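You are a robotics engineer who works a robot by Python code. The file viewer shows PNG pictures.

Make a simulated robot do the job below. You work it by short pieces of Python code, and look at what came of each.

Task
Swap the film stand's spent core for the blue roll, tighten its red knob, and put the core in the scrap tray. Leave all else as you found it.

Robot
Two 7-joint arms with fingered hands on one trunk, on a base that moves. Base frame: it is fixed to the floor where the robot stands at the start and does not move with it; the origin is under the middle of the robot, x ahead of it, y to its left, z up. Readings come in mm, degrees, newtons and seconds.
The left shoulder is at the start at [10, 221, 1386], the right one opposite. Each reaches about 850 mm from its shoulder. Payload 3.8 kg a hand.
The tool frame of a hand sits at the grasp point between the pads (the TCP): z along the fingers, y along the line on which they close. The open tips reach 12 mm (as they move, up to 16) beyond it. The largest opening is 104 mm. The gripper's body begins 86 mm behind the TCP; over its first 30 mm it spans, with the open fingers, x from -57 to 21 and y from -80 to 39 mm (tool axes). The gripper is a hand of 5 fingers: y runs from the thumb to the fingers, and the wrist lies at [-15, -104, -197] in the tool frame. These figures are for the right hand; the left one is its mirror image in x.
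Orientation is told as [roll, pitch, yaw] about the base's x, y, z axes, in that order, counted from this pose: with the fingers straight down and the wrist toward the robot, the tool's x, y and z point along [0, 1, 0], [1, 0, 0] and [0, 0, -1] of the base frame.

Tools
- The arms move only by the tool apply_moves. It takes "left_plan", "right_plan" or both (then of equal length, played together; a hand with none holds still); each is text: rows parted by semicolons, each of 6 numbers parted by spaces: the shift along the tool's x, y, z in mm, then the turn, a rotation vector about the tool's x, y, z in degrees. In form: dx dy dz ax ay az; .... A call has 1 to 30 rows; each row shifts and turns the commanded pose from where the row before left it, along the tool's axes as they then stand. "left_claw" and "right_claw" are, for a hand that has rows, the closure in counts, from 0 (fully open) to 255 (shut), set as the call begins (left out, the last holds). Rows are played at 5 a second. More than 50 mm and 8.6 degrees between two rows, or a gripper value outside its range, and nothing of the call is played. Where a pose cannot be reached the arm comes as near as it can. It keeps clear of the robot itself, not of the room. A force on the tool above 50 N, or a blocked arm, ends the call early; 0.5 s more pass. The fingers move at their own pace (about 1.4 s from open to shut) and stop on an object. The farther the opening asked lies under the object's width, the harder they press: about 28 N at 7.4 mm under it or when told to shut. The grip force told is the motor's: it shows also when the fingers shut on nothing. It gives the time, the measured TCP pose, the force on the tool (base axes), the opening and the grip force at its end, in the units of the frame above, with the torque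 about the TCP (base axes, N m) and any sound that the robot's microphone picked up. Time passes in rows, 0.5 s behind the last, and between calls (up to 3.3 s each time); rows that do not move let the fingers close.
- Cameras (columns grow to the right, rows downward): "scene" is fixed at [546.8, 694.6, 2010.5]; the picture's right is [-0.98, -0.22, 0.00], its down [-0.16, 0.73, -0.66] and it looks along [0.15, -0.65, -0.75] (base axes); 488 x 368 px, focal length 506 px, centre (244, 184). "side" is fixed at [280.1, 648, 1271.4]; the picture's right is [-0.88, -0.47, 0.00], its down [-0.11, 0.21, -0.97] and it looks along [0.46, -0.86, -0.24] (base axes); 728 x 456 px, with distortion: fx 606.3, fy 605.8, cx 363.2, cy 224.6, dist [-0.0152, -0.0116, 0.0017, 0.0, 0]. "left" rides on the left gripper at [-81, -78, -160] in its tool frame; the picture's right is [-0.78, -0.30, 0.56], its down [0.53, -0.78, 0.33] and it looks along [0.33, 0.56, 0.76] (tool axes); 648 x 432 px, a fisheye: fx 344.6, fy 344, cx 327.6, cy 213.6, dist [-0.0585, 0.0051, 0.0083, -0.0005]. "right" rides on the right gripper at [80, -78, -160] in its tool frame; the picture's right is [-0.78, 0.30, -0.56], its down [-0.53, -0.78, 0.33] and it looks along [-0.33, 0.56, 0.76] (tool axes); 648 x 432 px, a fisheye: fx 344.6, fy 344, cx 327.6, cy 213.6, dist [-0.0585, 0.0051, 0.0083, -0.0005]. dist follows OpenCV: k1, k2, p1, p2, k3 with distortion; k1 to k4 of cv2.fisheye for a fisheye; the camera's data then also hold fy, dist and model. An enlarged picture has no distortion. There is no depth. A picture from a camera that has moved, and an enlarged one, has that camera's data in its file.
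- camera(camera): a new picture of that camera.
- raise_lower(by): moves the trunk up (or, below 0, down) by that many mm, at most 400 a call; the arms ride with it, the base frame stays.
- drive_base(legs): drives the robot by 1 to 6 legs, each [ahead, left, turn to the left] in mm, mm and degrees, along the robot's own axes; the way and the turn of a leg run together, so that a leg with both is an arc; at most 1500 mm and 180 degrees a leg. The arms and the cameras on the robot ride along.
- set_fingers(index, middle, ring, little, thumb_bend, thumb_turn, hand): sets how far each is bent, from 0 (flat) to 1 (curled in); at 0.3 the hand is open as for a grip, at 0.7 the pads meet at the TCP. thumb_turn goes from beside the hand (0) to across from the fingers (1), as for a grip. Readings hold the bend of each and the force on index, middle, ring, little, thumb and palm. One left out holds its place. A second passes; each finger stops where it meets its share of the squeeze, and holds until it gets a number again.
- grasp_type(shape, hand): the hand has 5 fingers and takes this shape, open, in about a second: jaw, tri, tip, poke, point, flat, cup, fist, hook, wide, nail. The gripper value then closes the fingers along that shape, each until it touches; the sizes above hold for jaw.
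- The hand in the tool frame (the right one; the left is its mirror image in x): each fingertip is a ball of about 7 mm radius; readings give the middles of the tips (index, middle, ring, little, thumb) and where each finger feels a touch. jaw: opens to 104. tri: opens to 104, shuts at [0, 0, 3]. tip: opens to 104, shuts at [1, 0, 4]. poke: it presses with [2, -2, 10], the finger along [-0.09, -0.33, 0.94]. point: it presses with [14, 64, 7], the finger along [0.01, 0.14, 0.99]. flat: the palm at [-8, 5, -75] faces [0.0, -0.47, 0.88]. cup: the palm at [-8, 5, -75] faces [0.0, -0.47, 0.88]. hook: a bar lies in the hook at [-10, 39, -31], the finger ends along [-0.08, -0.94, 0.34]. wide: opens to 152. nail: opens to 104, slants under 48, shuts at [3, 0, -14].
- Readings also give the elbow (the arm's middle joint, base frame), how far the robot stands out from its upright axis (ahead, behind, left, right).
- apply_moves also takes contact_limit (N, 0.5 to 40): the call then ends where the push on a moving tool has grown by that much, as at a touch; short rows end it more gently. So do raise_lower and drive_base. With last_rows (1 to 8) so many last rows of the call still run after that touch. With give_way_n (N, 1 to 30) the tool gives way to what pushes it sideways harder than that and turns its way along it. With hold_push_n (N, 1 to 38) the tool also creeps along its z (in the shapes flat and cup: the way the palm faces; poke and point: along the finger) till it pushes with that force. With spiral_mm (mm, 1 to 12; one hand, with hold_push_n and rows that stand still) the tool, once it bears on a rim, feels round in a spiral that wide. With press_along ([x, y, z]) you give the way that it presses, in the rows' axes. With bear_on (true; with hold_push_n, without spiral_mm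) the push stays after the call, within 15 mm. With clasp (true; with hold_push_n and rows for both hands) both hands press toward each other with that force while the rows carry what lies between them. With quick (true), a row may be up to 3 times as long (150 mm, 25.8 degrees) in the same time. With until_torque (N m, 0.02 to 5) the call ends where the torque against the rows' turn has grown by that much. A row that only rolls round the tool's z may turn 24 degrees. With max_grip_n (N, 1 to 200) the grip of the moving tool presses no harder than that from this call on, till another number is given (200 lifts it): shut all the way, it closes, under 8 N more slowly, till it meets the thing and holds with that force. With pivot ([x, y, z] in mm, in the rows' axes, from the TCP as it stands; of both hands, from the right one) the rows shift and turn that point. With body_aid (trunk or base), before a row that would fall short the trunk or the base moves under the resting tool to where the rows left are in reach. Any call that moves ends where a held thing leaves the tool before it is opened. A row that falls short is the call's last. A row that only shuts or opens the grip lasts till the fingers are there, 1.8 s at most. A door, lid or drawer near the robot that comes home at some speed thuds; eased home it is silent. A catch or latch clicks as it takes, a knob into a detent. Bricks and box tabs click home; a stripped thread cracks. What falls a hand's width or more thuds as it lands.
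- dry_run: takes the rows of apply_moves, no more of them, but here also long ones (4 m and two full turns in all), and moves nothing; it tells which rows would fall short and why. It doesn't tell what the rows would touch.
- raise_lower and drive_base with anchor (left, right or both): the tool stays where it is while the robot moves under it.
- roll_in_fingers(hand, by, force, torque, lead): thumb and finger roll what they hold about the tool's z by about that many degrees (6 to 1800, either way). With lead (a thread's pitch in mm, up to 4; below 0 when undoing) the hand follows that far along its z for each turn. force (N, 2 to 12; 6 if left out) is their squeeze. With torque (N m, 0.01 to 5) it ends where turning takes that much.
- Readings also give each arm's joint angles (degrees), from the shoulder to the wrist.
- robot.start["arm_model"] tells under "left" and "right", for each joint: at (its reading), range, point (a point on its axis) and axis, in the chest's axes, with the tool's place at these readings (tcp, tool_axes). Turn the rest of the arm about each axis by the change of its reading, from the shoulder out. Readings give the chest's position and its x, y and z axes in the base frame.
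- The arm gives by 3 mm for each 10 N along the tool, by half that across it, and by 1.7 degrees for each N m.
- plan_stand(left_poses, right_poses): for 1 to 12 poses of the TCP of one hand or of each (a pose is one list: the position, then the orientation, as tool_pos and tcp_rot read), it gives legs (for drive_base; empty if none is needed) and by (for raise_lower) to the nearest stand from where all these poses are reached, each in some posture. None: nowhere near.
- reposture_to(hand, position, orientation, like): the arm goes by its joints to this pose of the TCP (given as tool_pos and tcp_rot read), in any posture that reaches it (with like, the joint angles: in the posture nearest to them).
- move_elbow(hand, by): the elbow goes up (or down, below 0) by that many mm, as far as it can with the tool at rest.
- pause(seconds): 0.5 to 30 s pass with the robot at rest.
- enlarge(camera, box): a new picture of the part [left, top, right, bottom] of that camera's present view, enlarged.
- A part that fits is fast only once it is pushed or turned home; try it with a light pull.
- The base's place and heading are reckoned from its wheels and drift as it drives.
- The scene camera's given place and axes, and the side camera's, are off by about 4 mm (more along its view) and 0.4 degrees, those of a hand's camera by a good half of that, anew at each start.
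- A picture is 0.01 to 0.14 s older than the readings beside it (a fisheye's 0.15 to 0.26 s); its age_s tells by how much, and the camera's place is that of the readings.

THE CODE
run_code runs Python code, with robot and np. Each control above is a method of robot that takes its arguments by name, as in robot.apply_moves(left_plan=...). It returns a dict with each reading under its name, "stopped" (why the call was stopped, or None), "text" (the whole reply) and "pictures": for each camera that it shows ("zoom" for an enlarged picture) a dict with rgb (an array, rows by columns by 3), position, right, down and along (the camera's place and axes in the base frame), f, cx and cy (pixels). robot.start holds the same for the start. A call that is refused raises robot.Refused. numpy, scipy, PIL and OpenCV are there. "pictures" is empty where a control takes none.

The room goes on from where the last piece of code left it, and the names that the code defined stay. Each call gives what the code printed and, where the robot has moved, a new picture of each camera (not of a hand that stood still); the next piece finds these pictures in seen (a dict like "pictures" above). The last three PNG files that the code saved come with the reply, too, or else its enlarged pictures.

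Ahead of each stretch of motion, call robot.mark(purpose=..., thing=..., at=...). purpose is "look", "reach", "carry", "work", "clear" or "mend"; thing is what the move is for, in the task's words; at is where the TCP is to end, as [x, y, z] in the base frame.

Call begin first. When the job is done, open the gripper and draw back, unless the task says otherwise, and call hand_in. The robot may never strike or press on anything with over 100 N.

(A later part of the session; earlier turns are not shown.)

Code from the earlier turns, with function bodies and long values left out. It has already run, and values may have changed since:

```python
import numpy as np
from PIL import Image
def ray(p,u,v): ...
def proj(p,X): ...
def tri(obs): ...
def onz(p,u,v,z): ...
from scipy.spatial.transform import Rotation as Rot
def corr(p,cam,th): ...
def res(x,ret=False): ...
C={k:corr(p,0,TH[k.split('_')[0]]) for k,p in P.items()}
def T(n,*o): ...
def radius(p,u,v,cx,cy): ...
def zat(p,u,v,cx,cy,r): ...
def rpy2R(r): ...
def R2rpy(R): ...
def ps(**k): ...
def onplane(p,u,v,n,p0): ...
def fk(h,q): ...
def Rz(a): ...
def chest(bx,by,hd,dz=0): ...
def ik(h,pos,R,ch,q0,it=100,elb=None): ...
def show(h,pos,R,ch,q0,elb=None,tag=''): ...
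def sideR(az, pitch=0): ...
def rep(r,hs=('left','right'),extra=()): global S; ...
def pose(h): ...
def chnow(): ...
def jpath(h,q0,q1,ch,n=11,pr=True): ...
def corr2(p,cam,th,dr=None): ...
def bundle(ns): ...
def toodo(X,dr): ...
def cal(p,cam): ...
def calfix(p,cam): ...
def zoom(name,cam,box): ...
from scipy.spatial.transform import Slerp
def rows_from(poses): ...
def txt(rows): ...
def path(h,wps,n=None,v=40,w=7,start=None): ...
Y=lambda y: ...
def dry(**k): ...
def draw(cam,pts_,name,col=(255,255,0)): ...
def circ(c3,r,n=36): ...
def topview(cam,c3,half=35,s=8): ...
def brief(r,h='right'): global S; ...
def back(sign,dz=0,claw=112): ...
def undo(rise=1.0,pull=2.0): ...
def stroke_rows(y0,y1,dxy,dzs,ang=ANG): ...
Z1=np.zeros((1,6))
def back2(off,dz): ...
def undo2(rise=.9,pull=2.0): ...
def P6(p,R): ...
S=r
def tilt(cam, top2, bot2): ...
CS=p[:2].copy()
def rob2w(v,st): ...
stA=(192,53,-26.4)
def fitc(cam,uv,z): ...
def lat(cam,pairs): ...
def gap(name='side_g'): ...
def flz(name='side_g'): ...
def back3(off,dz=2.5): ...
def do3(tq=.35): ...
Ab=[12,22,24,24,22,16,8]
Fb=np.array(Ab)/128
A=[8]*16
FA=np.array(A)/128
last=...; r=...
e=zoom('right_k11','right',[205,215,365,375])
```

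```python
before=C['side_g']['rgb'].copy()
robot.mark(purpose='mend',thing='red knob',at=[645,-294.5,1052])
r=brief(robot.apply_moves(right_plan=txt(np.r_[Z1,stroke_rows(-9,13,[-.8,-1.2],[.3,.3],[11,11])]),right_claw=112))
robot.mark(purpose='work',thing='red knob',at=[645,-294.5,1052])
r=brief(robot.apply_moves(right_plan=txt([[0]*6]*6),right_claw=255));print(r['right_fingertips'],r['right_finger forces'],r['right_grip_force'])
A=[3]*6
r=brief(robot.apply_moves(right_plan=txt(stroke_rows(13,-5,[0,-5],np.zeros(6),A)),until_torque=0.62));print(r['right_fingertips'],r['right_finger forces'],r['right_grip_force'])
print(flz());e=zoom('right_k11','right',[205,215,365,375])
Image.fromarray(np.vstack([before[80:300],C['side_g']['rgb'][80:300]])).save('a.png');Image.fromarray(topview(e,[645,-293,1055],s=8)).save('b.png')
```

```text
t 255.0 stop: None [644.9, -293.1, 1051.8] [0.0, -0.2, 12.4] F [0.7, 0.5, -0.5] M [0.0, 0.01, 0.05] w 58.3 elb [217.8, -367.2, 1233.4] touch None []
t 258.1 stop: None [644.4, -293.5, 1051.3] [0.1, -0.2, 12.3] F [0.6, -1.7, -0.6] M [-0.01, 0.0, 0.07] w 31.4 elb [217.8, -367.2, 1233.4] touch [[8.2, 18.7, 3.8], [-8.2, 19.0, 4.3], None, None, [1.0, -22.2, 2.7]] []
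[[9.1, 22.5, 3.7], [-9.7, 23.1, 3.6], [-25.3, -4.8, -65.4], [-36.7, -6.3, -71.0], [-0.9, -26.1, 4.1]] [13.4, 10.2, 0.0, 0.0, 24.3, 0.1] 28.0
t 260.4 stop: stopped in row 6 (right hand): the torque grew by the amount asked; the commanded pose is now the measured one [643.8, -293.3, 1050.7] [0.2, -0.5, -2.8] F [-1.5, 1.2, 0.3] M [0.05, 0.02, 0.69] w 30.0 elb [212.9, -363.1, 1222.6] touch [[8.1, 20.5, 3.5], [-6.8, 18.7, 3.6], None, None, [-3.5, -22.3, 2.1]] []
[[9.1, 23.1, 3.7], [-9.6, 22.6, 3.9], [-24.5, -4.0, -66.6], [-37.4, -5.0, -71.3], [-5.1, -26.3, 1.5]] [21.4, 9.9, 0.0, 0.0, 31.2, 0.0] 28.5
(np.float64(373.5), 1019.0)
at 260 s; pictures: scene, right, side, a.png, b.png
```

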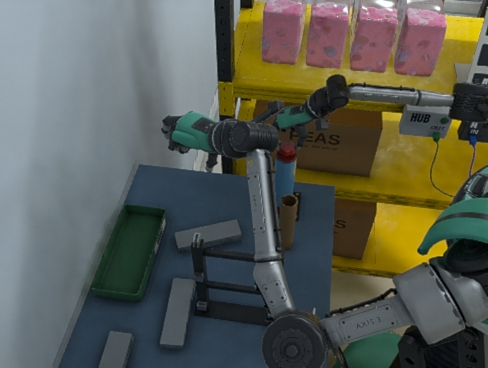

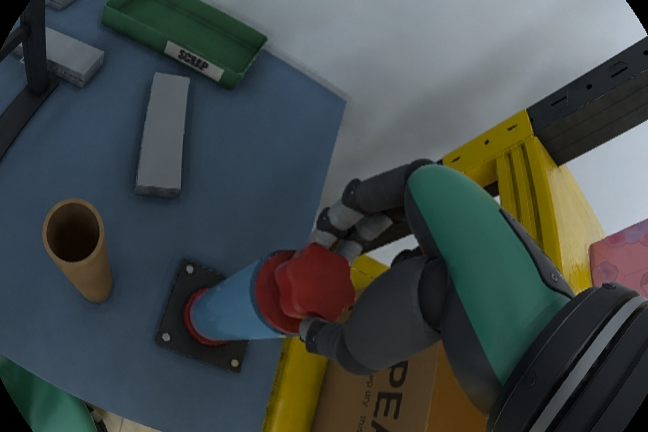

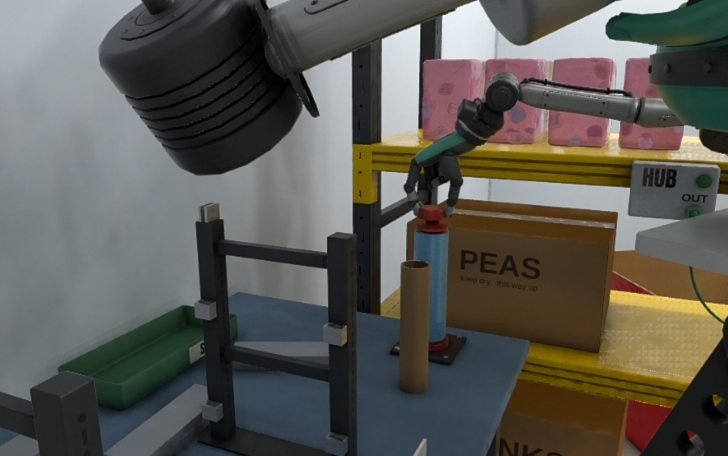

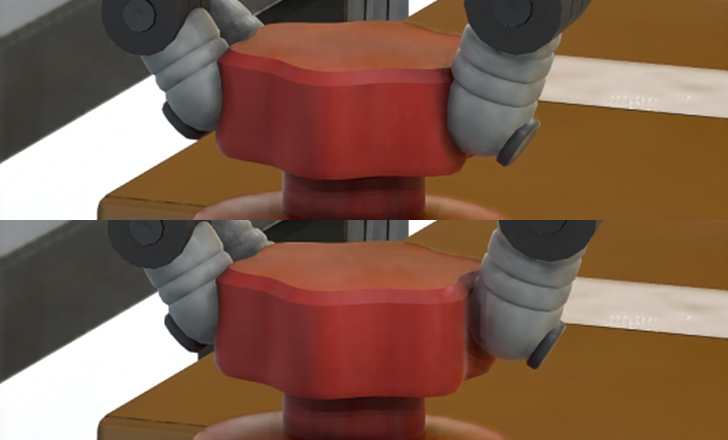

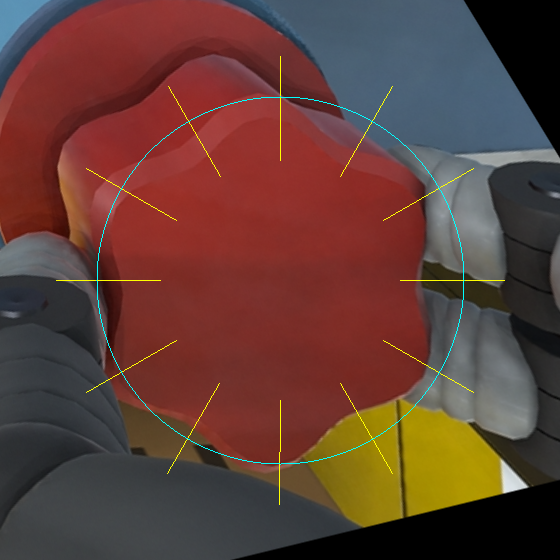

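```python
ce=zoom('right_c12','right',[20,180,140,320]);cs=zoom('side_c12','side',[380,250,450,400])
Image.fromarray(ce['rgb']).save('a.png');Image.fromarray(cs['rgb']).save('b.png')
def simpath(h,rows,ch,q=None,start=None,every=2,pr=True):
    q=np.array(S[h+'_joint angles']) if q is None else q;p,R=start or pose(h)
    for i,w in enumerate(rows):
        p=p+R@w[:3];R=R@Rot.from_rotvec(np.radians(w[3:])).as_matrix()
        q,e,W=ik(h,p,R,ch,q)
        if pr and(i%every==0 or i==len(rows)-1):print(i,'tcp',p.round(),'e%.0f'%e,q.round(),'elb',W[3].round(),'wr',W[5].round())
    return q,(p,R)
p,R=pose('right')
for az,zg in ((10,940),(25,940),(10,910)):
    Rg=sideR(az);G=np.array([CS[0],CS[1],zg]);pre=G-Rg[:,2]*85
    mid=Slerp([0,1],Rot.from_matrix([R,Rg]))
    up=path('right',[(p+[0,0,42],R)],n=2)
    ov=path('right',[([575,-262,1085],mid(.3).as_matrix()),([535,-200,1000],mid(.72).as_matrix()),(pre,Rg)],start=(p+[0,0,42],R),w=7.5)
    ap=path('right',[(G,Rg)],n=3,start=(pre,Rg))
    print(az,zg,len(ov));dry(right_plan=np.r_[up,ov,ap])
    if az==10 and zg==940: simpath('right',np.r_[up,ov,ap],chnow())
```

```text
10 940 17
right hand would fall short: row 20 (row 20: the arm would meet the robot's body; short by 9.0 mm and 0.0 degrees; another posture of the arm reaches the last pose; with body_aid the robot looks for a place from which the rows are in reach)
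right fingertips at the last pose, as now bent (base frame): [[625.0, -171.0, 951.0], [625.0, -171.0, 932.0], [552.0, -155.0, 917.0], [547.0, -154.0, 905.0], [616.0, -123.0, 937.0]]
0 tcp [ 644. -293. 1072.] e0 [ 48.  34. -52.  91.  44. -64.  20.] elb [ 216. -367. 1228.] wr [ 537. -304. 1268.]
2 tcp [ 635. -291. 1093.] e0 [ 47.  37. -50.  96.  44. -65.  24.] elb [ 204. -374. 1229.] wr [ 521. -305. 1285.]
4 tcp [ 602. -278. 1090.] e0 [ 35.  44. -44. 108.  40. -56.  38.] elb [ 144. -383. 1214.] wr [ 461. -305. 1261.]
6 tcp [ 578. -264. 1086.] e0 [ 21.  49. -38. 117.  31. -46.  54.] elb [  93. -377. 1201.] wr [ 411. -296. 1231.]
8 tcp [ 561. -248. 1073.] e0 [  5.  46. -31. 121.  16. -37.  69.] elb [  51. -348. 1176.] wr [ 372. -276. 1189.]
10 tcp [ 547. -229. 1046.] e0 [-11.  34. -23. 120.  -2. -26.  79.] elb [  13. -279. 1137.] wr [ 341. -247. 1131.]
12 tcp [ 537. -209. 1014.] e0 [-22.  16. -17. 113. -14. -11.  83.] elb [  -4. -179. 1112.] wr [ 320. -211. 1069.]
14 tcp [ 534. -192.  987.] e0 [-27.  -2. -11. 104. -19.   5.  83.] elb [  10.  -87. 1112.] wr [ 312. -171. 1013.]
16 tcp [ 531. -175.  960.] e0 [-27. -15.  -5.  92. -17.  22.  81.] elb [  42.  -31. 1122.] wr [ 313. -128.  961.]
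18 tcp [ 531. -163.  940.] e0 [-25. -21.  -2.  80. -11.  33.  79.] elb [  69.  -16. 1125.] wr [318. -94. 925.]
20 tcp [ 587. -153.  940.] e0 [-15. -21.  -5.  71.   0.  33.  68.] elb [ 110.  -34. 1115.] wr [374. -84. 925.]
21 tcp [ 614. -148.  940.] e0 [ -9. -21.  -6.  65.   6.  34.  63.] elb [ 134.  -45. 1113.] wr [402. -79. 925.]
25 940 16
every row is in reach
right fingertips at the last pose, as now bent (base frame): [[631.0, -168.0, 951.0], [631.0, -168.0, 932.0], [556.0, -172.0, 916.0], [551.0, -173.0, 904.0], [609.0, -124.0, 936.0]]
10 910 17
right hand would fall short: row 19 (row 19: the arm would meet the robot's body; short by 5.0 mm and 1.0 degrees; another posture of the arm reaches the last pose; with body_aid the robot looks for a place from which the rows are in reach)
right fingertips at the last pose, as now bent (base frame): [[626.0, -171.0, 921.0], [626.0, -171.0, 902.0], [552.0, -155.0, 886.0], [547.0, -154.0, 874.0], [616.0, -123.0, 906.0]]
at 260 s; pictures: scene, side, a.png, b.png
```

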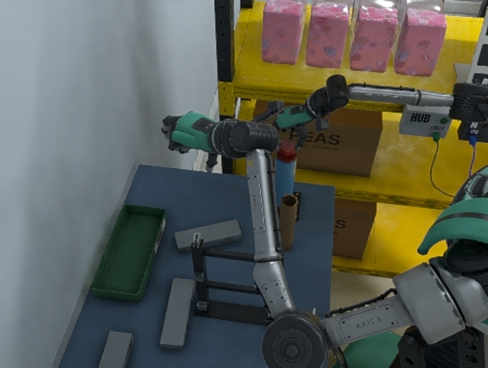

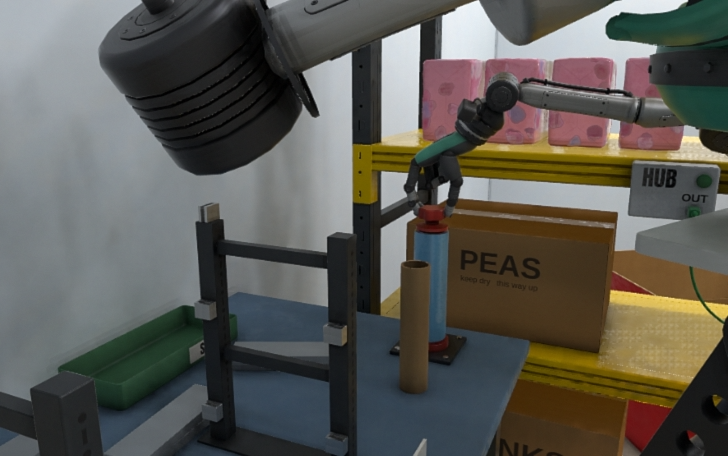

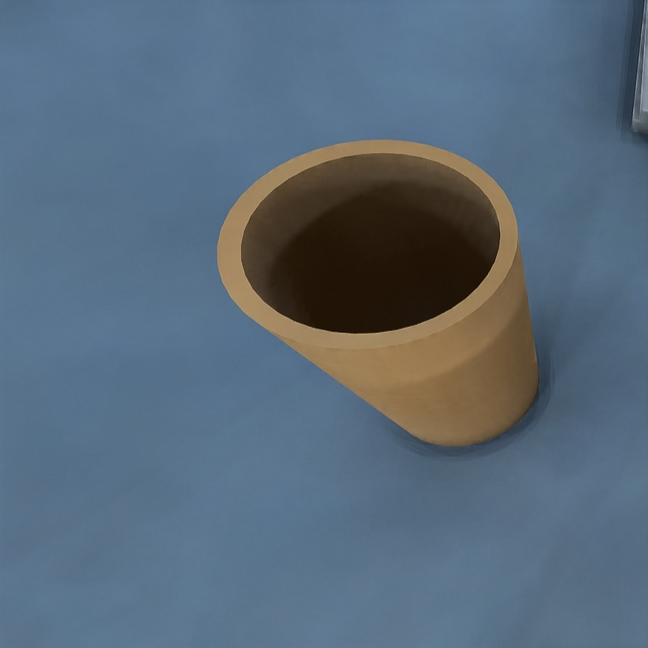

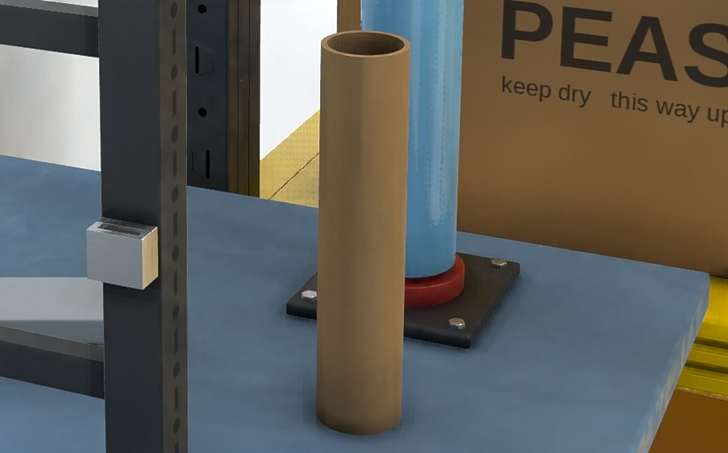

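```python
print('core top',tri([(ce,371,243),(cs,365,43)]),onz(ce,371,243,999))
for pt in (0,-10,-20):
    r=robot.plan_stand(right_poses=[[1027,-30,826,0,pt,3],[1020,-30,900,0,pt,3]]);print(pt,r['legs'],r['by'])
    if r['legs']:
        l=r['legs'][0];print('  world',rob2w([l[0],l[1],0],stA).round(),-26.4+sum(x[2] for x in r['legs']))
ct=zoom('right_tray2','right',[85,0,285,110]);Image.fromarray(ct['rgb']).save('a.png')
cb=zoom('side_body','side',[560,130,728,456]);Image.fromarray(cb['rgb']).save('b.png')
cb2=zoom('scene_body','scene',[330,170,488,368]);Image.fromarray(cb2['rgb']).save('c.png')
```

```text
core top (array([ 611.8, -149.2,  999. ]), [0.2, 3.3]) [ 611.6 -149.3  999. ]
0 [[150.0, 75.0, 0.0], [0.0, 0.0, 30.0]] -300.0
  world [360.  53.   0.] 3.6000000000000014
-10 [[150.0, 75.0, 0.0], [0.0, 0.0, 30.0]] -300.0
  world [360.  53.   0.] 3.6000000000000014
-20 [[75.0, 75.0, 0.0], [0.0, 0.0, 30.0]] -300.0
  world [293.  87.   0.] 3.6000000000000014
at 260 s; pictures: scene, side, a.png, b.png, c.png
```

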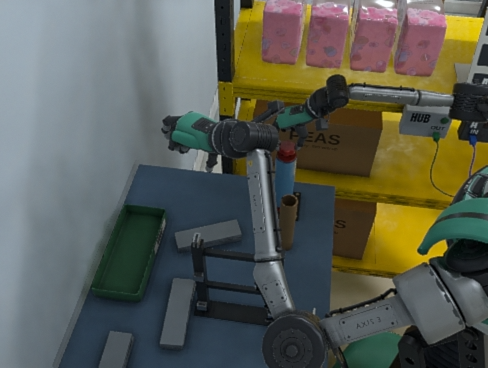

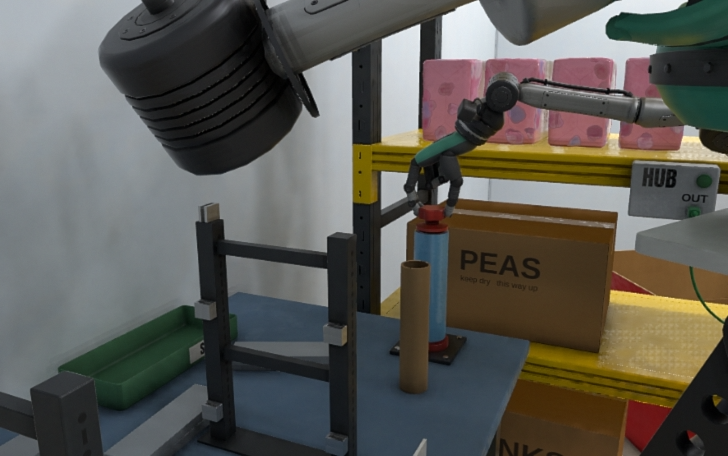

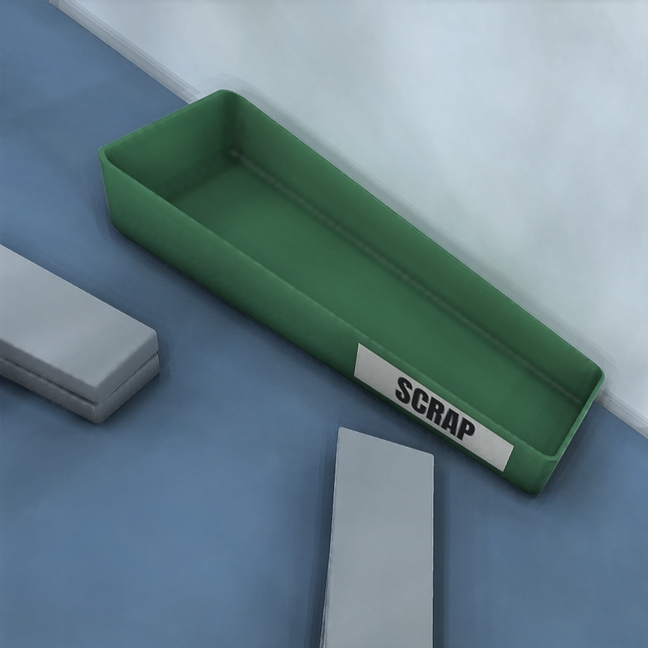

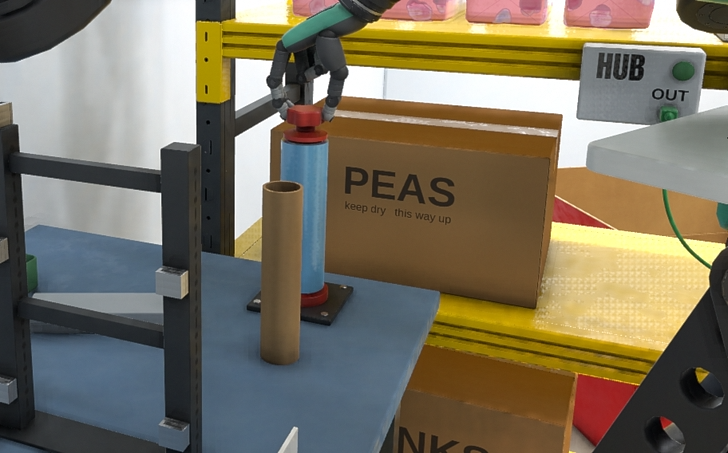

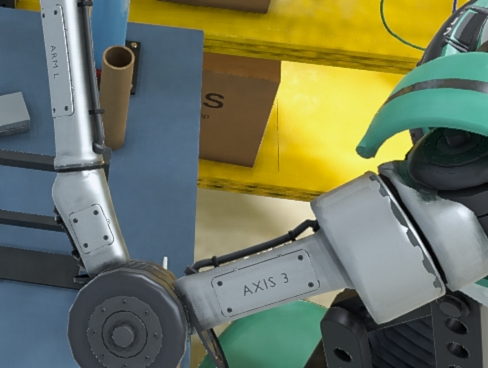

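```python
CS=np.array([612,-149.])
def poses_of(rows,start):
    p,R=start;out=[]
    for w in rows:
        for _ in range(3):
            p=p+R@w[:3]/3;R=R@Rot.from_rotvec(np.radians(w[3:]/3)).as_matrix();out.append((p,R))
    return out
def dcyl(X,c,r,top):
    X=np.atleast_2d(X);h=np.linalg.norm(X[:,:2]-c,axis=1)-r;v=X[:,2]-top
    return np.where(v>0,np.hypot(np.maximum(h,0),v),h)
HP=np.array([[9,50,4],[-9,50,4],[0,-50,3],[9,60,-20],[-9,60,-20],[0,-60,-20],[9,58,-50],[-9,58,-50],[-25,20,-38],[-40,20,-42],[0,-58,-50],[-45,40,-70]])
p,R=pose('right');zg=912;Rg=sideR(30);G=np.array([CS[0],CS[1],zg]);pre=G-Rg[:,2]*80
mid=Slerp([0,1],Rot.from_matrix([R,Rg]))
up=path('right',[(p+[0,0,42],R)],n=2)
ov=path('right',[([570,-268,1088],mid(.3).as_matrix()),([532,-218,995],mid(.72).as_matrix()),(pre,Rg)],start=(p+[0,0,42],R),w=7.5)
ap=path('right',[(G-Rg[:,2]*3,Rg)],n=4,start=(pre,Rg))
ps_=poses_of(ov,(p+[0,0,42],R))
print('to stand',min(dcyl(HP@Rr.T+pp,[645,-292],29,1056).min() for pp,Rr in ps_)-9,'to core',min(dcyl(HP@Rr.T+pp,CS,22,999).min() for pp,Rr in ps_)-9)
M=(np.array([745,-110,945.]),rpy2R([0,-12,3]));m2=Slerp([0,1],Rot.from_matrix([Rg,M[1]]))
cr=path('right',[(G+[8,3,35],m2(.06).as_matrix()),([680,-122,965],m2(.5).as_matrix()),M],start=(G,Rg),w=7.5)
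print(len(up),len(ov),len(ap),len(cr))
dry(right_plan=np.r_[up,ov,ap])
both=np.r_[up,path('right',[([570,-268,1088],mid(.3).as_matrix()),([532,-218,995],mid(.72).as_matrix()),(pre,Rg)],start=(p+[0,0,42],R),n=12),path('right',[(G,Rg)],n=2,start=(pre,Rg)),path('right',[(G+[8,3,35],m2(.06).as_matrix()),([680,-122,965],m2(.5).as_matrix()),M],start=(G,Rg),n=12)]
dry(right_plan=both)
q,st=simpath('right',np.r_[up,ov,ap],chnow(),every=3);simpath('right',cr,chnow(),q=q,start=(G,Rg),every=3)
```

```text
to stand 17.89057275979817 to core 50.90201999659185
2 15 4 15
every row is in reach
right fingertips at the last pose, as now bent (base frame): [[627.0, -170.0, 923.0], [627.0, -170.0, 904.0], [553.0, -180.0, 888.0], [548.0, -181.0, 876.0], [602.0, -128.0, 908.0]]
every row is in reach
right fingertips at the last pose, as now bent (base frame): [[772.0, -102.0, 947.0], [773.0, -121.0, 947.0], [733.0, -139.0, 1010.0], [731.0, -151.0, 1015.0], [724.0, -119.0, 939.0]]
0 tcp [ 644. -293. 1072.] e0 [ 48.  34. -52.  91.  44. -64.  20.] elb [ 216. -367. 1228.] wr [ 537. -304. 1268.]
3 tcp [ 612. -285. 1092.] e0 [ 40.  42. -46. 102.  46. -61.  29.] elb [ 169. -382. 1222.] wr [ 486. -314. 1275.]
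6 tcp [ 567. -266. 1087.] e0 [ 20.  52. -36. 115.  44. -42.  47.] elb [  83. -385. 1212.] wr [ 405. -320. 1231.]
9 tcp [ 541. -240. 1047.] e0 [ -3.  47. -27. 116.  31. -21.  62.] elb [  23. -339. 1176.] wr [ 348. -301. 1141.]
12 tcp [ 532. -215.  987.] e0 [-14.  32. -25. 103.  27.   2.  65.] elb [   5. -263. 1132.] wr [ 317. -261. 1028.]
15 tcp [ 540. -193.  924.] e0 [ -9.  19. -33.  78.  30.  29.  72.] elb [  47. -214. 1104.] wr [ 317. -207.  916.]
18 tcp [ 576. -170.  912.] e0 [ -3.  12. -35.  67.  30.  34.  73.] elb [  90. -192. 1095.] wr [ 353. -178.  897.]
20 tcp [ 609. -150.  912.] e0 [  2.   6. -35.  60.  29.  34.  71.] elb [ 123. -177. 1094.] wr [ 386. -159.  897.]
0 tcp [ 616. -147.  935.] e0 [ -0.   7. -33.  68.  29.  27.  67.] elb [ 111. -178. 1093.] wr [ 393. -161.  925.]
3 tcp [ 645. -135.  960.] e0 [  2.   9. -32.  79.  24.   6.  54.] elb [ 116. -191. 1095.] wr [ 427. -179.  988.]
6 tcp [ 675. -123.  965.] e0 [  9.   9. -34.  81.  17. -11.  47.] elb [ 150. -207. 1102.] wr [ 472. -182. 1038.]
9 tcp [ 703. -116.  963.] e0 [ 21.   9. -42.  77.  13. -25.  40.] elb [ 200. -228. 1121.] wr [ 522. -173. 1081.]
12 tcp [ 731. -111.  953.] e0 [ 34.   5. -52.  67.  13. -35.  31.] elb [ 260. -230. 1153.] wr [ 576. -149. 1109.]
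14 tcp [ 745. -110.  945.] e0 [ 40.   0. -56.  58.  14. -38.  25.] elb [ 290. -218. 1173.] wr [ 603. -132. 1116.]
at 260 s; pictures: scene, side
```

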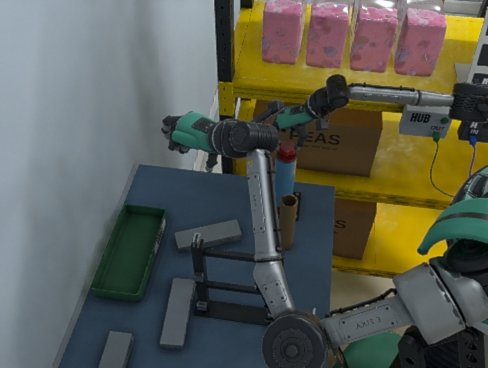

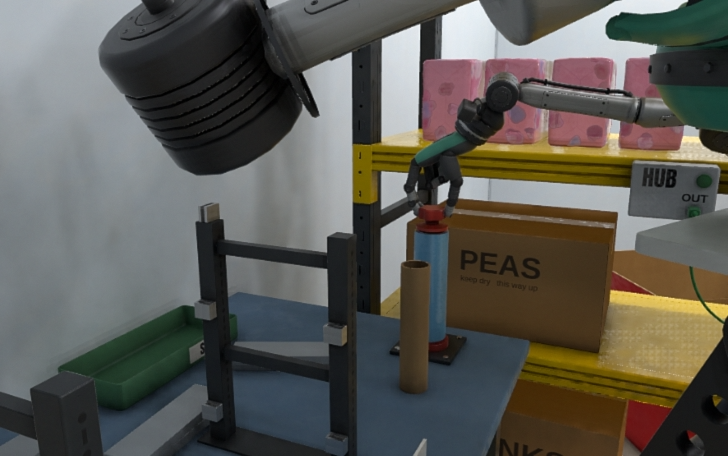

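```python
ov=path('right',[([575,-235,1092],mid(.28).as_matrix()),([533,-192,1005],mid(.7).as_matrix()),(pre,Rg)],start=(p+[0,0,42],R),w=7.5)
ps_=poses_of(ov,(p+[0,0,42],R))
ds=min(dcyl(HP@Rr.T+pp,[645,-292],29,1056).min() for pp,Rr in ps_)-9;dc=min(dcyl(HP@Rr.T+pp,CS,22,999).min() for pp,Rr in ps_)-9;print(ds,dc)
rr=np.r_[Z1,up,ov,Z1];simpath('right',rr,chnow(),every=3)
d=robot.dry_run(right_plan=txt(np.r_[rr,ap]));print(d['text'])
assert 'every row is in reach' in d['text'] and ds>15 and dc>20
robot.mark(purpose='reach',thing='spent core',at=[float(v) for v in G])
r=brief(robot.apply_moves(right_plan=txt(rr),right_claw=50));print(r['right_joint angles'],r['right_fingertips'])
a=zoom('right_c13','right',[150,100,450,400]);cs=zoom('side_c13','side',[380,190,560,400]);s_=zoom('scene_c13','scene',[250,170,370,270])
```

```text
25.564996101400126 46.75309640937231
0 tcp [ 644. -293. 1051.] e0 [ 47.  33. -53.  89.  43. -62.  20.] elb [ 214. -363. 1222.] wr [ 537. -304. 1247.]
3 tcp [ 633. -284. 1093.] e0 [ 47.  36. -50.  96.  45. -65.  24.] elb [ 204. -374. 1229.] wr [ 520. -302. 1285.]
6 tcp [ 580. -240. 1092.] e0 [ 27.  47. -41. 115.  40. -52.  46.] elb [ 117. -380. 1205.] wr [ 429. -287. 1251.]
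9 tcp [ 549. -210. 1068.] e0 [  4.  47. -32. 121.  25. -33.  65.] elb [  45. -348. 1177.] wr [ 365. -271. 1179.]
12 tcp [ 533. -193. 1010.] e0 [-14.  33. -25. 111.  14.  -9.  72.] elb [   2. -264. 1134.] wr [ 324. -246. 1069.]
15 tcp [ 536. -189.  949.] e0 [-14.  20. -25.  89.  17.  18.  76.] elb [  22. -206. 1108.] wr [ 314. -217.  956.]
18 tcp [ 543. -189.  912.] e0 [ -9.  13. -28.  72.  19.  33.  81.] elb [  58. -187. 1097.] wr [ 320. -197.  897.]
every row is in reach
right fingertips at the last pose, as now bent (base frame): [[627.0, -169.0, 923.0], [627.0, -169.0, 904.0], [553.0, -179.0, 888.0], [548.0, -181.0, 876.0], [602.0, -127.0, 908.0]]
t 266.6 stop: None [544.9, -188.1, 912.4] [89.9, 0.2, -61.1] F [0.1, -0.4, -0.9] M [0.02, 0.02, 0.02] w 81.7 elb [60.2, -180.5, 1096.9] touch None []
[-9.8, 11.7, -26.6, 72.0, 18.9, 32.2, 79.9] [[8.5, 47.9, 4.7], [-9.0, 47.9, 3.7], [-25.1, -6.4, -54.8], [-36.8, -7.5, -62.6], [0.2, -50.5, 3.2]]
at 267 s; pictures: scene, right, side, 293_zoom.png, 294_zoom.png, 295_zoom.png
```

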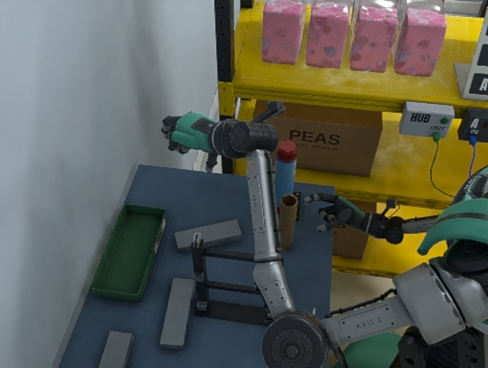

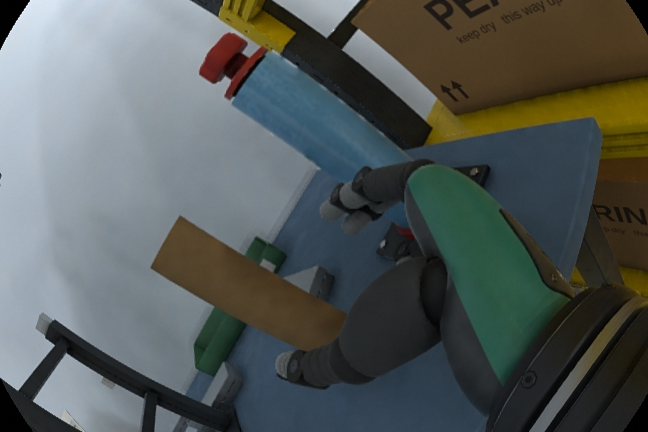

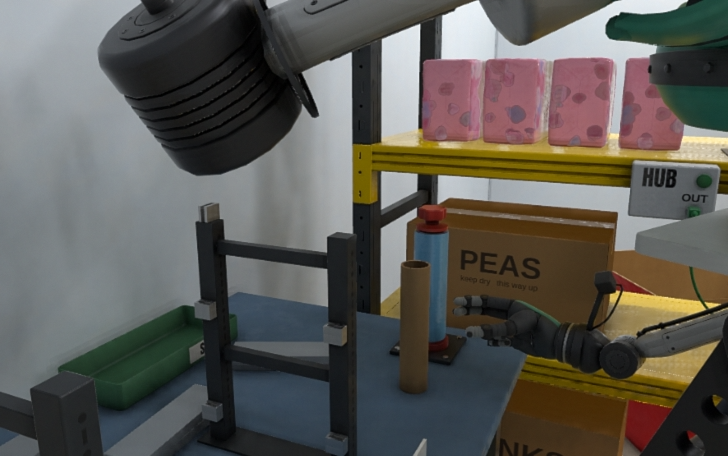

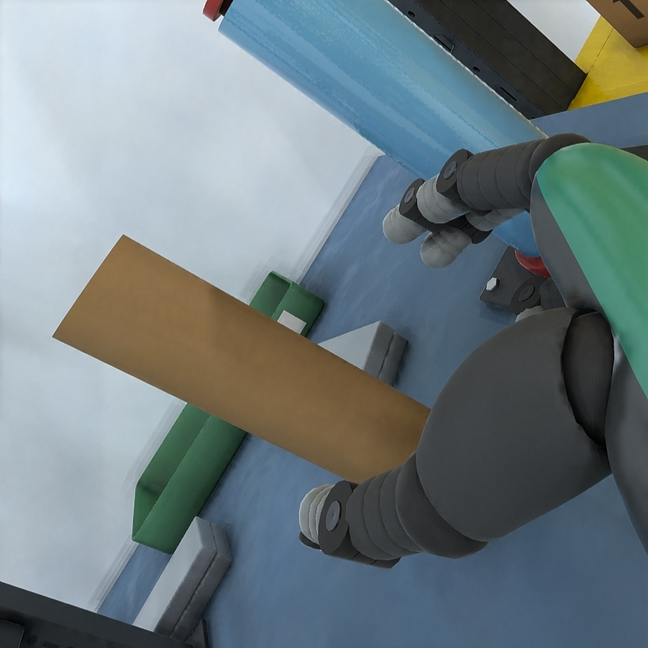

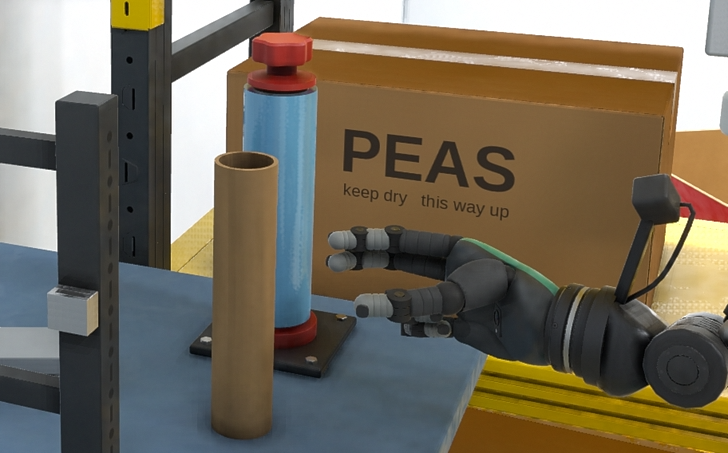

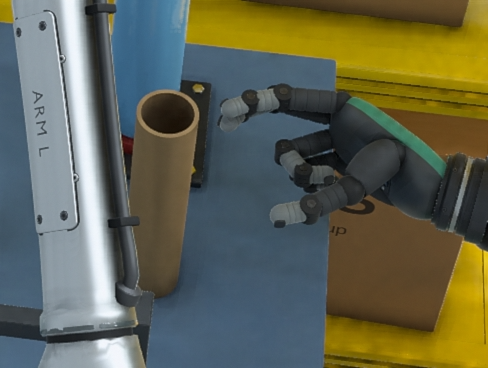

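```python
a,cs,s_=C['right_c13'],C['side_c13'],C['scene_c13']
n1,o1=lat(a,[((124,235),(53,337)),((400,389),(330,472))])
n2,o2=lat(cs,[((214,200),(278,200)),((212,400),(273,400))])
cxy=np.linalg.solve(np.array([n1,n2]),[n1@o1,n2@o2]);print('core',cxy, tri([(cs,246,160),(s_,167,112)]))
p,R=pose('right');tips=np.array(S['right_fingertips'])@R.T+p
print('index',tri([(a,399,226),(cs,338,240),(s_,230,107)]),tips[0].round(1))
print('thumb',tri([(a,320,508),(cs,365,304),(s_,280,215)]),tips[4].round(1))
print('in tool frame',R.T@(np.r_[cxy,912]-p))
```

```text
core [ 615.00740449 -149.61382621] (array([ 615.1, -149.1,  999.8]), [0.1, 0.2])
index (array([ 573. , -228.5,  920. ]), [0.1, 1.3, 1.5]) [ 572.2 -227.8  920.7]
thumb (array([ 525.4, -143.3,  912.8]), [0.0, 0.5, 1.3]) [ 523.3 -142.3  912.8]
in tool frame [-0.25975455  0.18978871 79.97681067]
at 267 s; pictures: none, as the robot has not moved
```

```python
robot.mark(purpose='reach',thing='spent core',at=[612.5,-151,912])
r=brief(robot.apply_moves(right_plan='0 0 16 0 0 0; 0 0 26 0 0 0; 0 0 23 0 0 0; 0 0 12 0 0 0',right_claw=70))
if r['stopped'] is None and np.linalg.norm(r['right_ft_force'])<3:
    r=brief(robot.apply_moves(right_plan=txt([[0]*6]*4),right_claw=255,max_grip_n=16));print(r['right_fingertips'],r['right_finger forces'],r['right_grip_force'])
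a=zoom('right_c14','right',[150,100,450,400]);cs=zoom('side_c14','side',[370,230,520,410]);s_=zoom('scene_c14','scene',[250,170,370,270])
```

```text
t 267.8 stop: None [612.2, -150.6, 912.8] [89.9, 0.2, -61.1] F [-0.2, 0.5, 0.6] M [-0.01, -0.01, 0.03] w 73.3 elb [122.2, -156.6, 1093.2] touch None []
t 270.4 stop: None [611.9, -150.8, 913.1] [89.9, 0.2, -61.1] F [0.2, 0.4, -0.6] M [-0.01, -0.03, -0.01] w 36.9 elb [120.5, -157.5, 1093.7] touch [[8.7, 20.4, 3.2], [-9.5, 20.8, 1.5], None, None, [0.6, -22.9, 0.6]] []
[[9.2, 24.7, 3.8], [-9.0, 24.6, 3.6], [-24.7, -6.7, -63.1], [-36.4, -7.9, -67.8], [1.3, -26.8, 3.1]] [6.8, 7.7, 0.1, 0.1, 14.5, 0.0] 15.8
at 270 s; pictures: scene, right, side, 299_zoom.png, 300_zoom.png, 301_zoom.png
```

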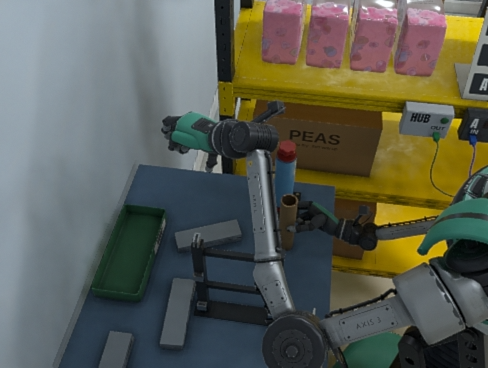

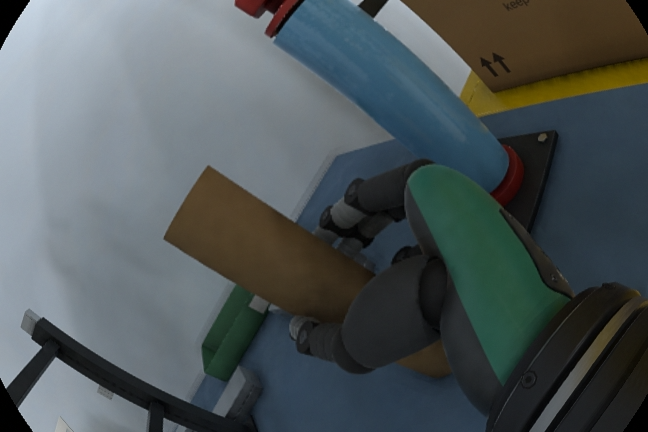

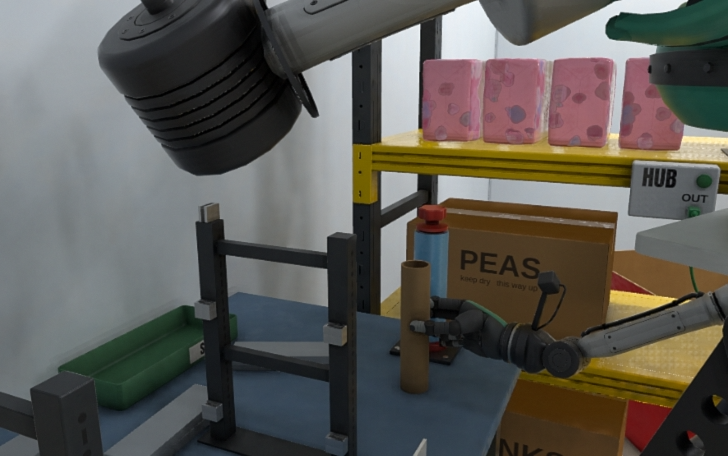

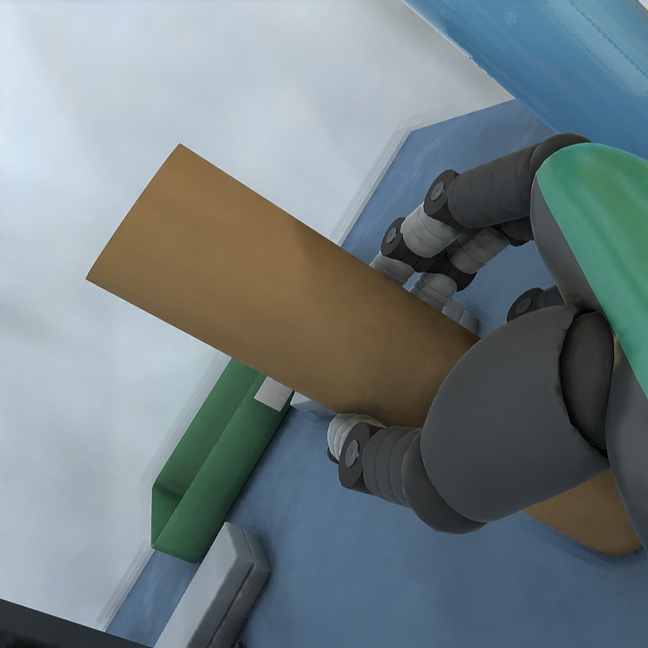

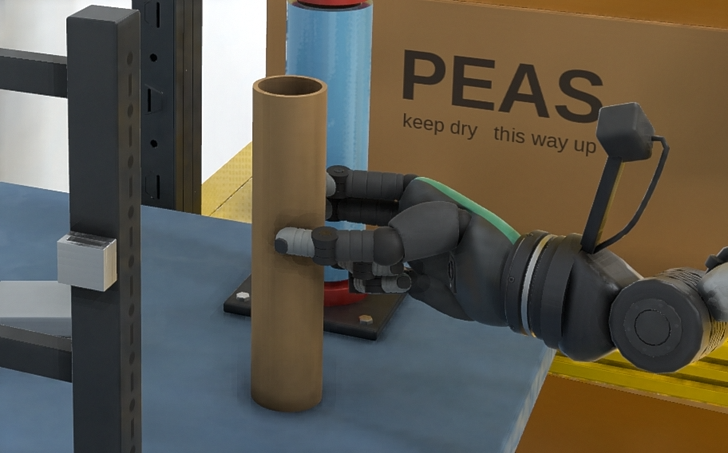

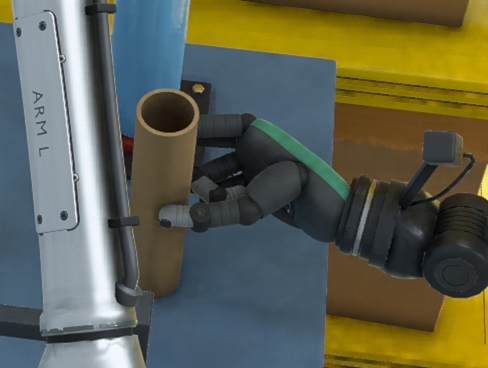

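```python
p,R=pose('right');M=(np.array([745,-105,950.]),rpy2R([0,-12,3]));m2=Slerp([0,1],Rot.from_matrix([R,M[1]]))
cr=path('right',[(p+[8,5,38],m2(.05).as_matrix()),([680,-115,970],m2(.5).as_matrix()),M],w=7.5)
core=np.array([[x,0,2] for x in np.linspace(-114,86,9)])
ps_=poses_of(cr,(p,R))
print('core-stand',min(dcyl(core@Rr.T+pp,[645,-292],34,1056).min() for pp,Rr in ps_)-22,'max y core',max((core@Rr.T+pp)[:,1].max() for pp,Rr in ps_),'cam max y',max((pp+Rr@[80,-78,-160])[1] for pp,Rr in ps_),'low end',[round((core@Rr.T+pp)[0,2]) for pp,Rr in ps_[::4]])
d=robot.dry_run(right_plan=txt(cr));print(d['text']);assert 'every row is in reach' in d['text']
robot.mark(purpose='carry',thing='spent core',at=[1027,-30,826])
r=rep(robot.apply_moves(right_plan=txt(cr)),extra=['finger forces'])
```

```text
core-stand 40.73453795442093 max y core -16.24024413322364 cam max y -28.025225478033704 low end [807, 835, 849, 859, 870, 881, 894, 906, 918, 929, 939, 944]
every row is in reach
right fingertips at the last pose, as now bent (base frame): [[771.0, -95.0, 952.0], [772.0, -113.0, 952.0], [727.0, -131.0, 1010.0], [726.0, -142.0, 1015.0], [720.0, -107.0, 942.0]]
t 273.9 stopped: None | base [192.2, 53.4, -26.4] chest [162.5, 67.7, 1384.6]
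  left {'tool_pos': [810.0, 11.5, 1299.8], 'tcp_rot': [0.0, -21.8, -26.0], 'ft_force': [0.3, -0.7, -0.2], 'moment': [-0.04, -0.01, 0.01], 'width': 86.7, 'grip_force': 0.0, 'joint angles': [49.9, 48.1, -30.4, 111.4, 34.6, -76.8, 37.4], 'elbow': [541.9, 355.0, 1273.5], 'finger forces': [0.0, 0.0, 0.0, 0.1, 0.1, 0.0]}
  right {'tool_pos': [745.0, -106.7, 949.7], 'tcp_rot': [-0.3, -12.2, 3.0], 'ft_force': [1.1, 0.1, -0.6], 'moment': [0.04, 0.01, -0.01], 'width': 36.8, 'grip_force': 16.1, 'joint angles': [44.3, 2.8, -63.9, 59.4, 15.9, -37.8, 32.7], 'elbow': [292.9, -234.6, 1189.1], 'finger forces': [7.2, 7.9, 0.0, 0.0, 15.2, 0.0]}
  + right_touch [[8.2, 21.3, 3.8], [-9.4, 21.4, 2.1], None, None, [-1.0, -22.2, 1.2]]
  + right joints allow a turn about the tool's z of [50.0, -20.0]
  + stops so far 1
at 274 s; pictures: scene, right, side
```

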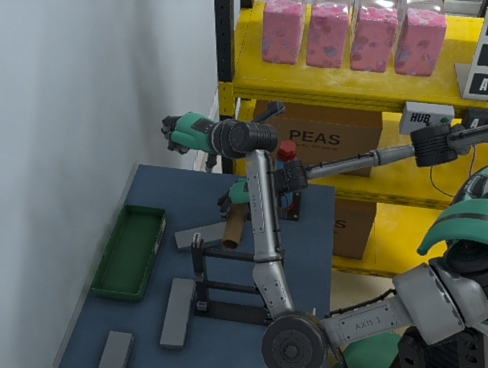

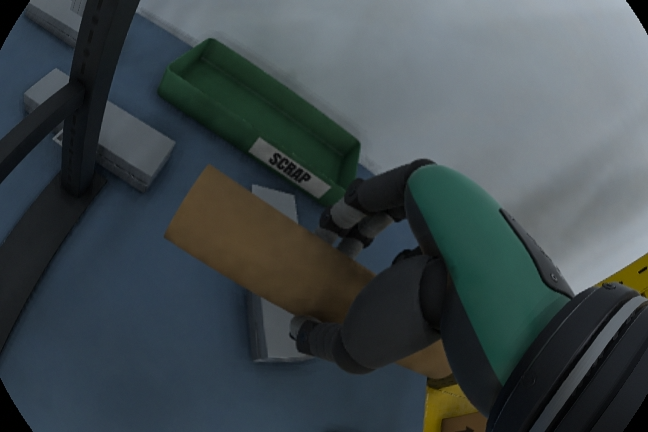

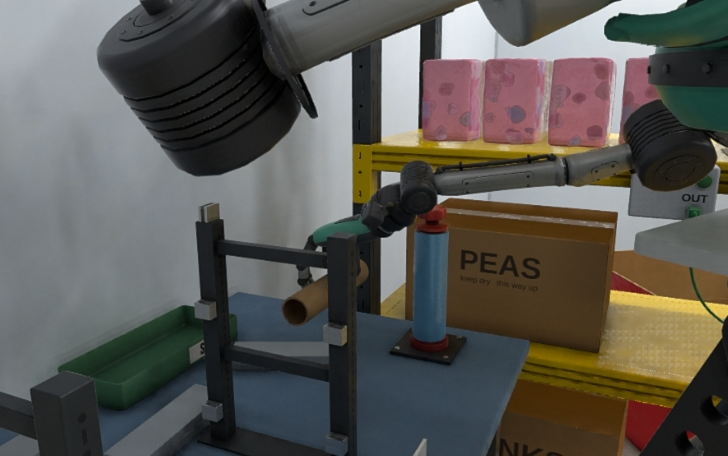

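```python
q=np.array(S['right_joint angles']);p,R=pose('right')
for s in np.linspace(0,1,9)[1:]:
    st=(192+113*s,53+27*s,-26.4+39.4*s);q,e,W=ik('right',p,R,chest(*st),q)
    Le=rob2w(Rz(26.4)@(np.array(S['left_elbow'])-[192,53,0]),st)
    print(round(s,2),q.round(),'R elbow',W[3].round(),'L elbow',Le.round())
robot.mark(purpose='carry',thing='spent core',at=[745,-106,950])
r=rep(robot.drive_base(legs=[[111,41,39.4]],anchor='right'))
```

```text
0.12 [ 40.  12. -62.  71.  12. -42.  37.] R elbow [ 304. -258. 1172.] L elbow [ 529.  387. 1273.]
0.25 [ 36.  20. -59.  81.  10. -45.  42.] R elbow [ 313. -279. 1165.] L elbow [ 513.  417. 1274.]
0.38 [ 31.  28. -56.  89.   7. -47.  46.] R elbow [ 324. -299. 1163.] L elbow [ 496.  444. 1274.]
0.5 [ 25.  36. -53.  97.   5. -49.  51.] R elbow [ 337. -317. 1166.] L elbow [ 476.  469. 1274.]
0.62 [ 19.  43. -49. 104.   3. -50.  57.] R elbow [ 352. -335. 1175.] L elbow [ 455.  490. 1274.]
0.75 [ 12.  50. -46. 110.  -0. -51.  64.] R elbow [ 372. -353. 1191.] L elbow [ 432.  509. 1273.]
0.88 [  4.  57. -42. 116.  -4. -52.  72.] R elbow [ 397. -368. 1214.] L elbow [ 408.  524. 1274.]
1.0 [ -5.  65. -38. 121.  -8. -53.  83.] R elbow [ 431. -381. 1244.] L elbow [ 384.  535. 1274.]
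t 281.8 stopped: stopped in leg 1: the robot was blocked (the scanner: something stands in the base's way); the commanded pose is now the measured one | base [288.3, 71.8, 8.9] chest [258.6, 68.1, 1384.8]
  left {'tool_pos': [818.2, 398.6, 1298.6], 'tcp_rot': [-0.1, -21.7, 9.4], 'ft_force': [0.1, 0.4, 0.0], 'moment': [0.0, 0.0, -0.03], 'width': 86.7, 'grip_force': 0.0, 'joint angles': [49.9, 48.1, -30.4, 111.4, 34.6, -76.8, 37.4], 'elbow': [399.8, 528.0, 1270.9]}
  right {'tool_pos': [749.1, -96.4, 951.8], 'tcp_rot': [-0.3, -12.1, 4.3], 'ft_force': [-0.5, -0.4, -0.4], 'moment': [-0.02, 0.0, 0.01], 'width': 36.1, 'grip_force': 15.7, 'joint angles': [5.4, 56.7, -42.8, 115.9, -3.7, -52.8, 71.5], 'elbow': [408.7, -366.8, 1211.6]}
  + right_touch [[9.3, 21.7, 1.4], [-9.7, 21.2, 2.9], None, None, [1.8, -23.0, 1.7]]
  + stops so far 2
  + stopped in leg 1 the robot was blocked (the scanner: something stands in the base's way); the commanded pose is now the measured one
at 282 s; pictures: scene, right, left, side
```

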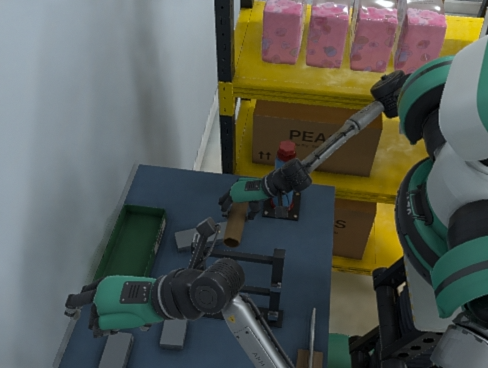

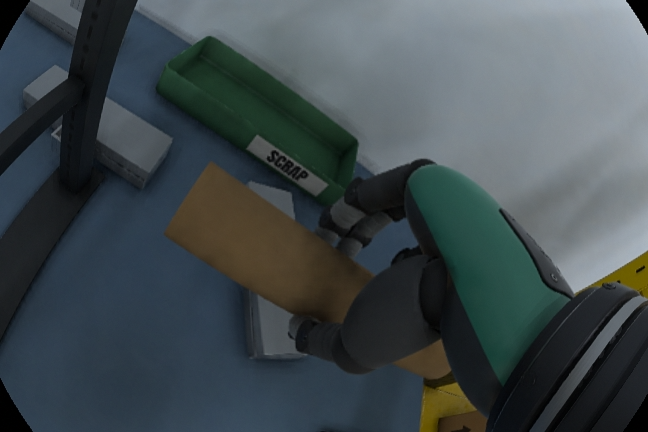

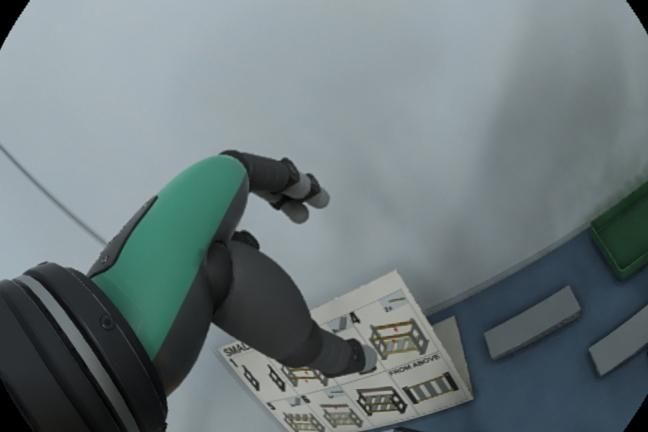

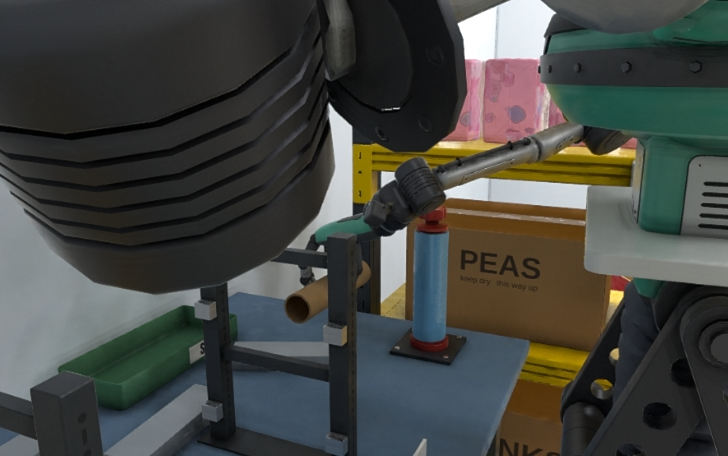

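```python
sb=zoom('scene_b2','scene',[300,230,460,368]);sd=zoom('side_b2','side',[480,260,728,456]);lb=zoom('left_b2','left',[300,250,648,432])
print(S['stands out'],S['trunk travel left (down, up)'])
```

```text
[637.0, 384.0, 509.0, 533.0] [-456.0, 0.0]
at 282 s; pictures: 308_zoom.png, 309_zoom.png, 310_zoom.png
```

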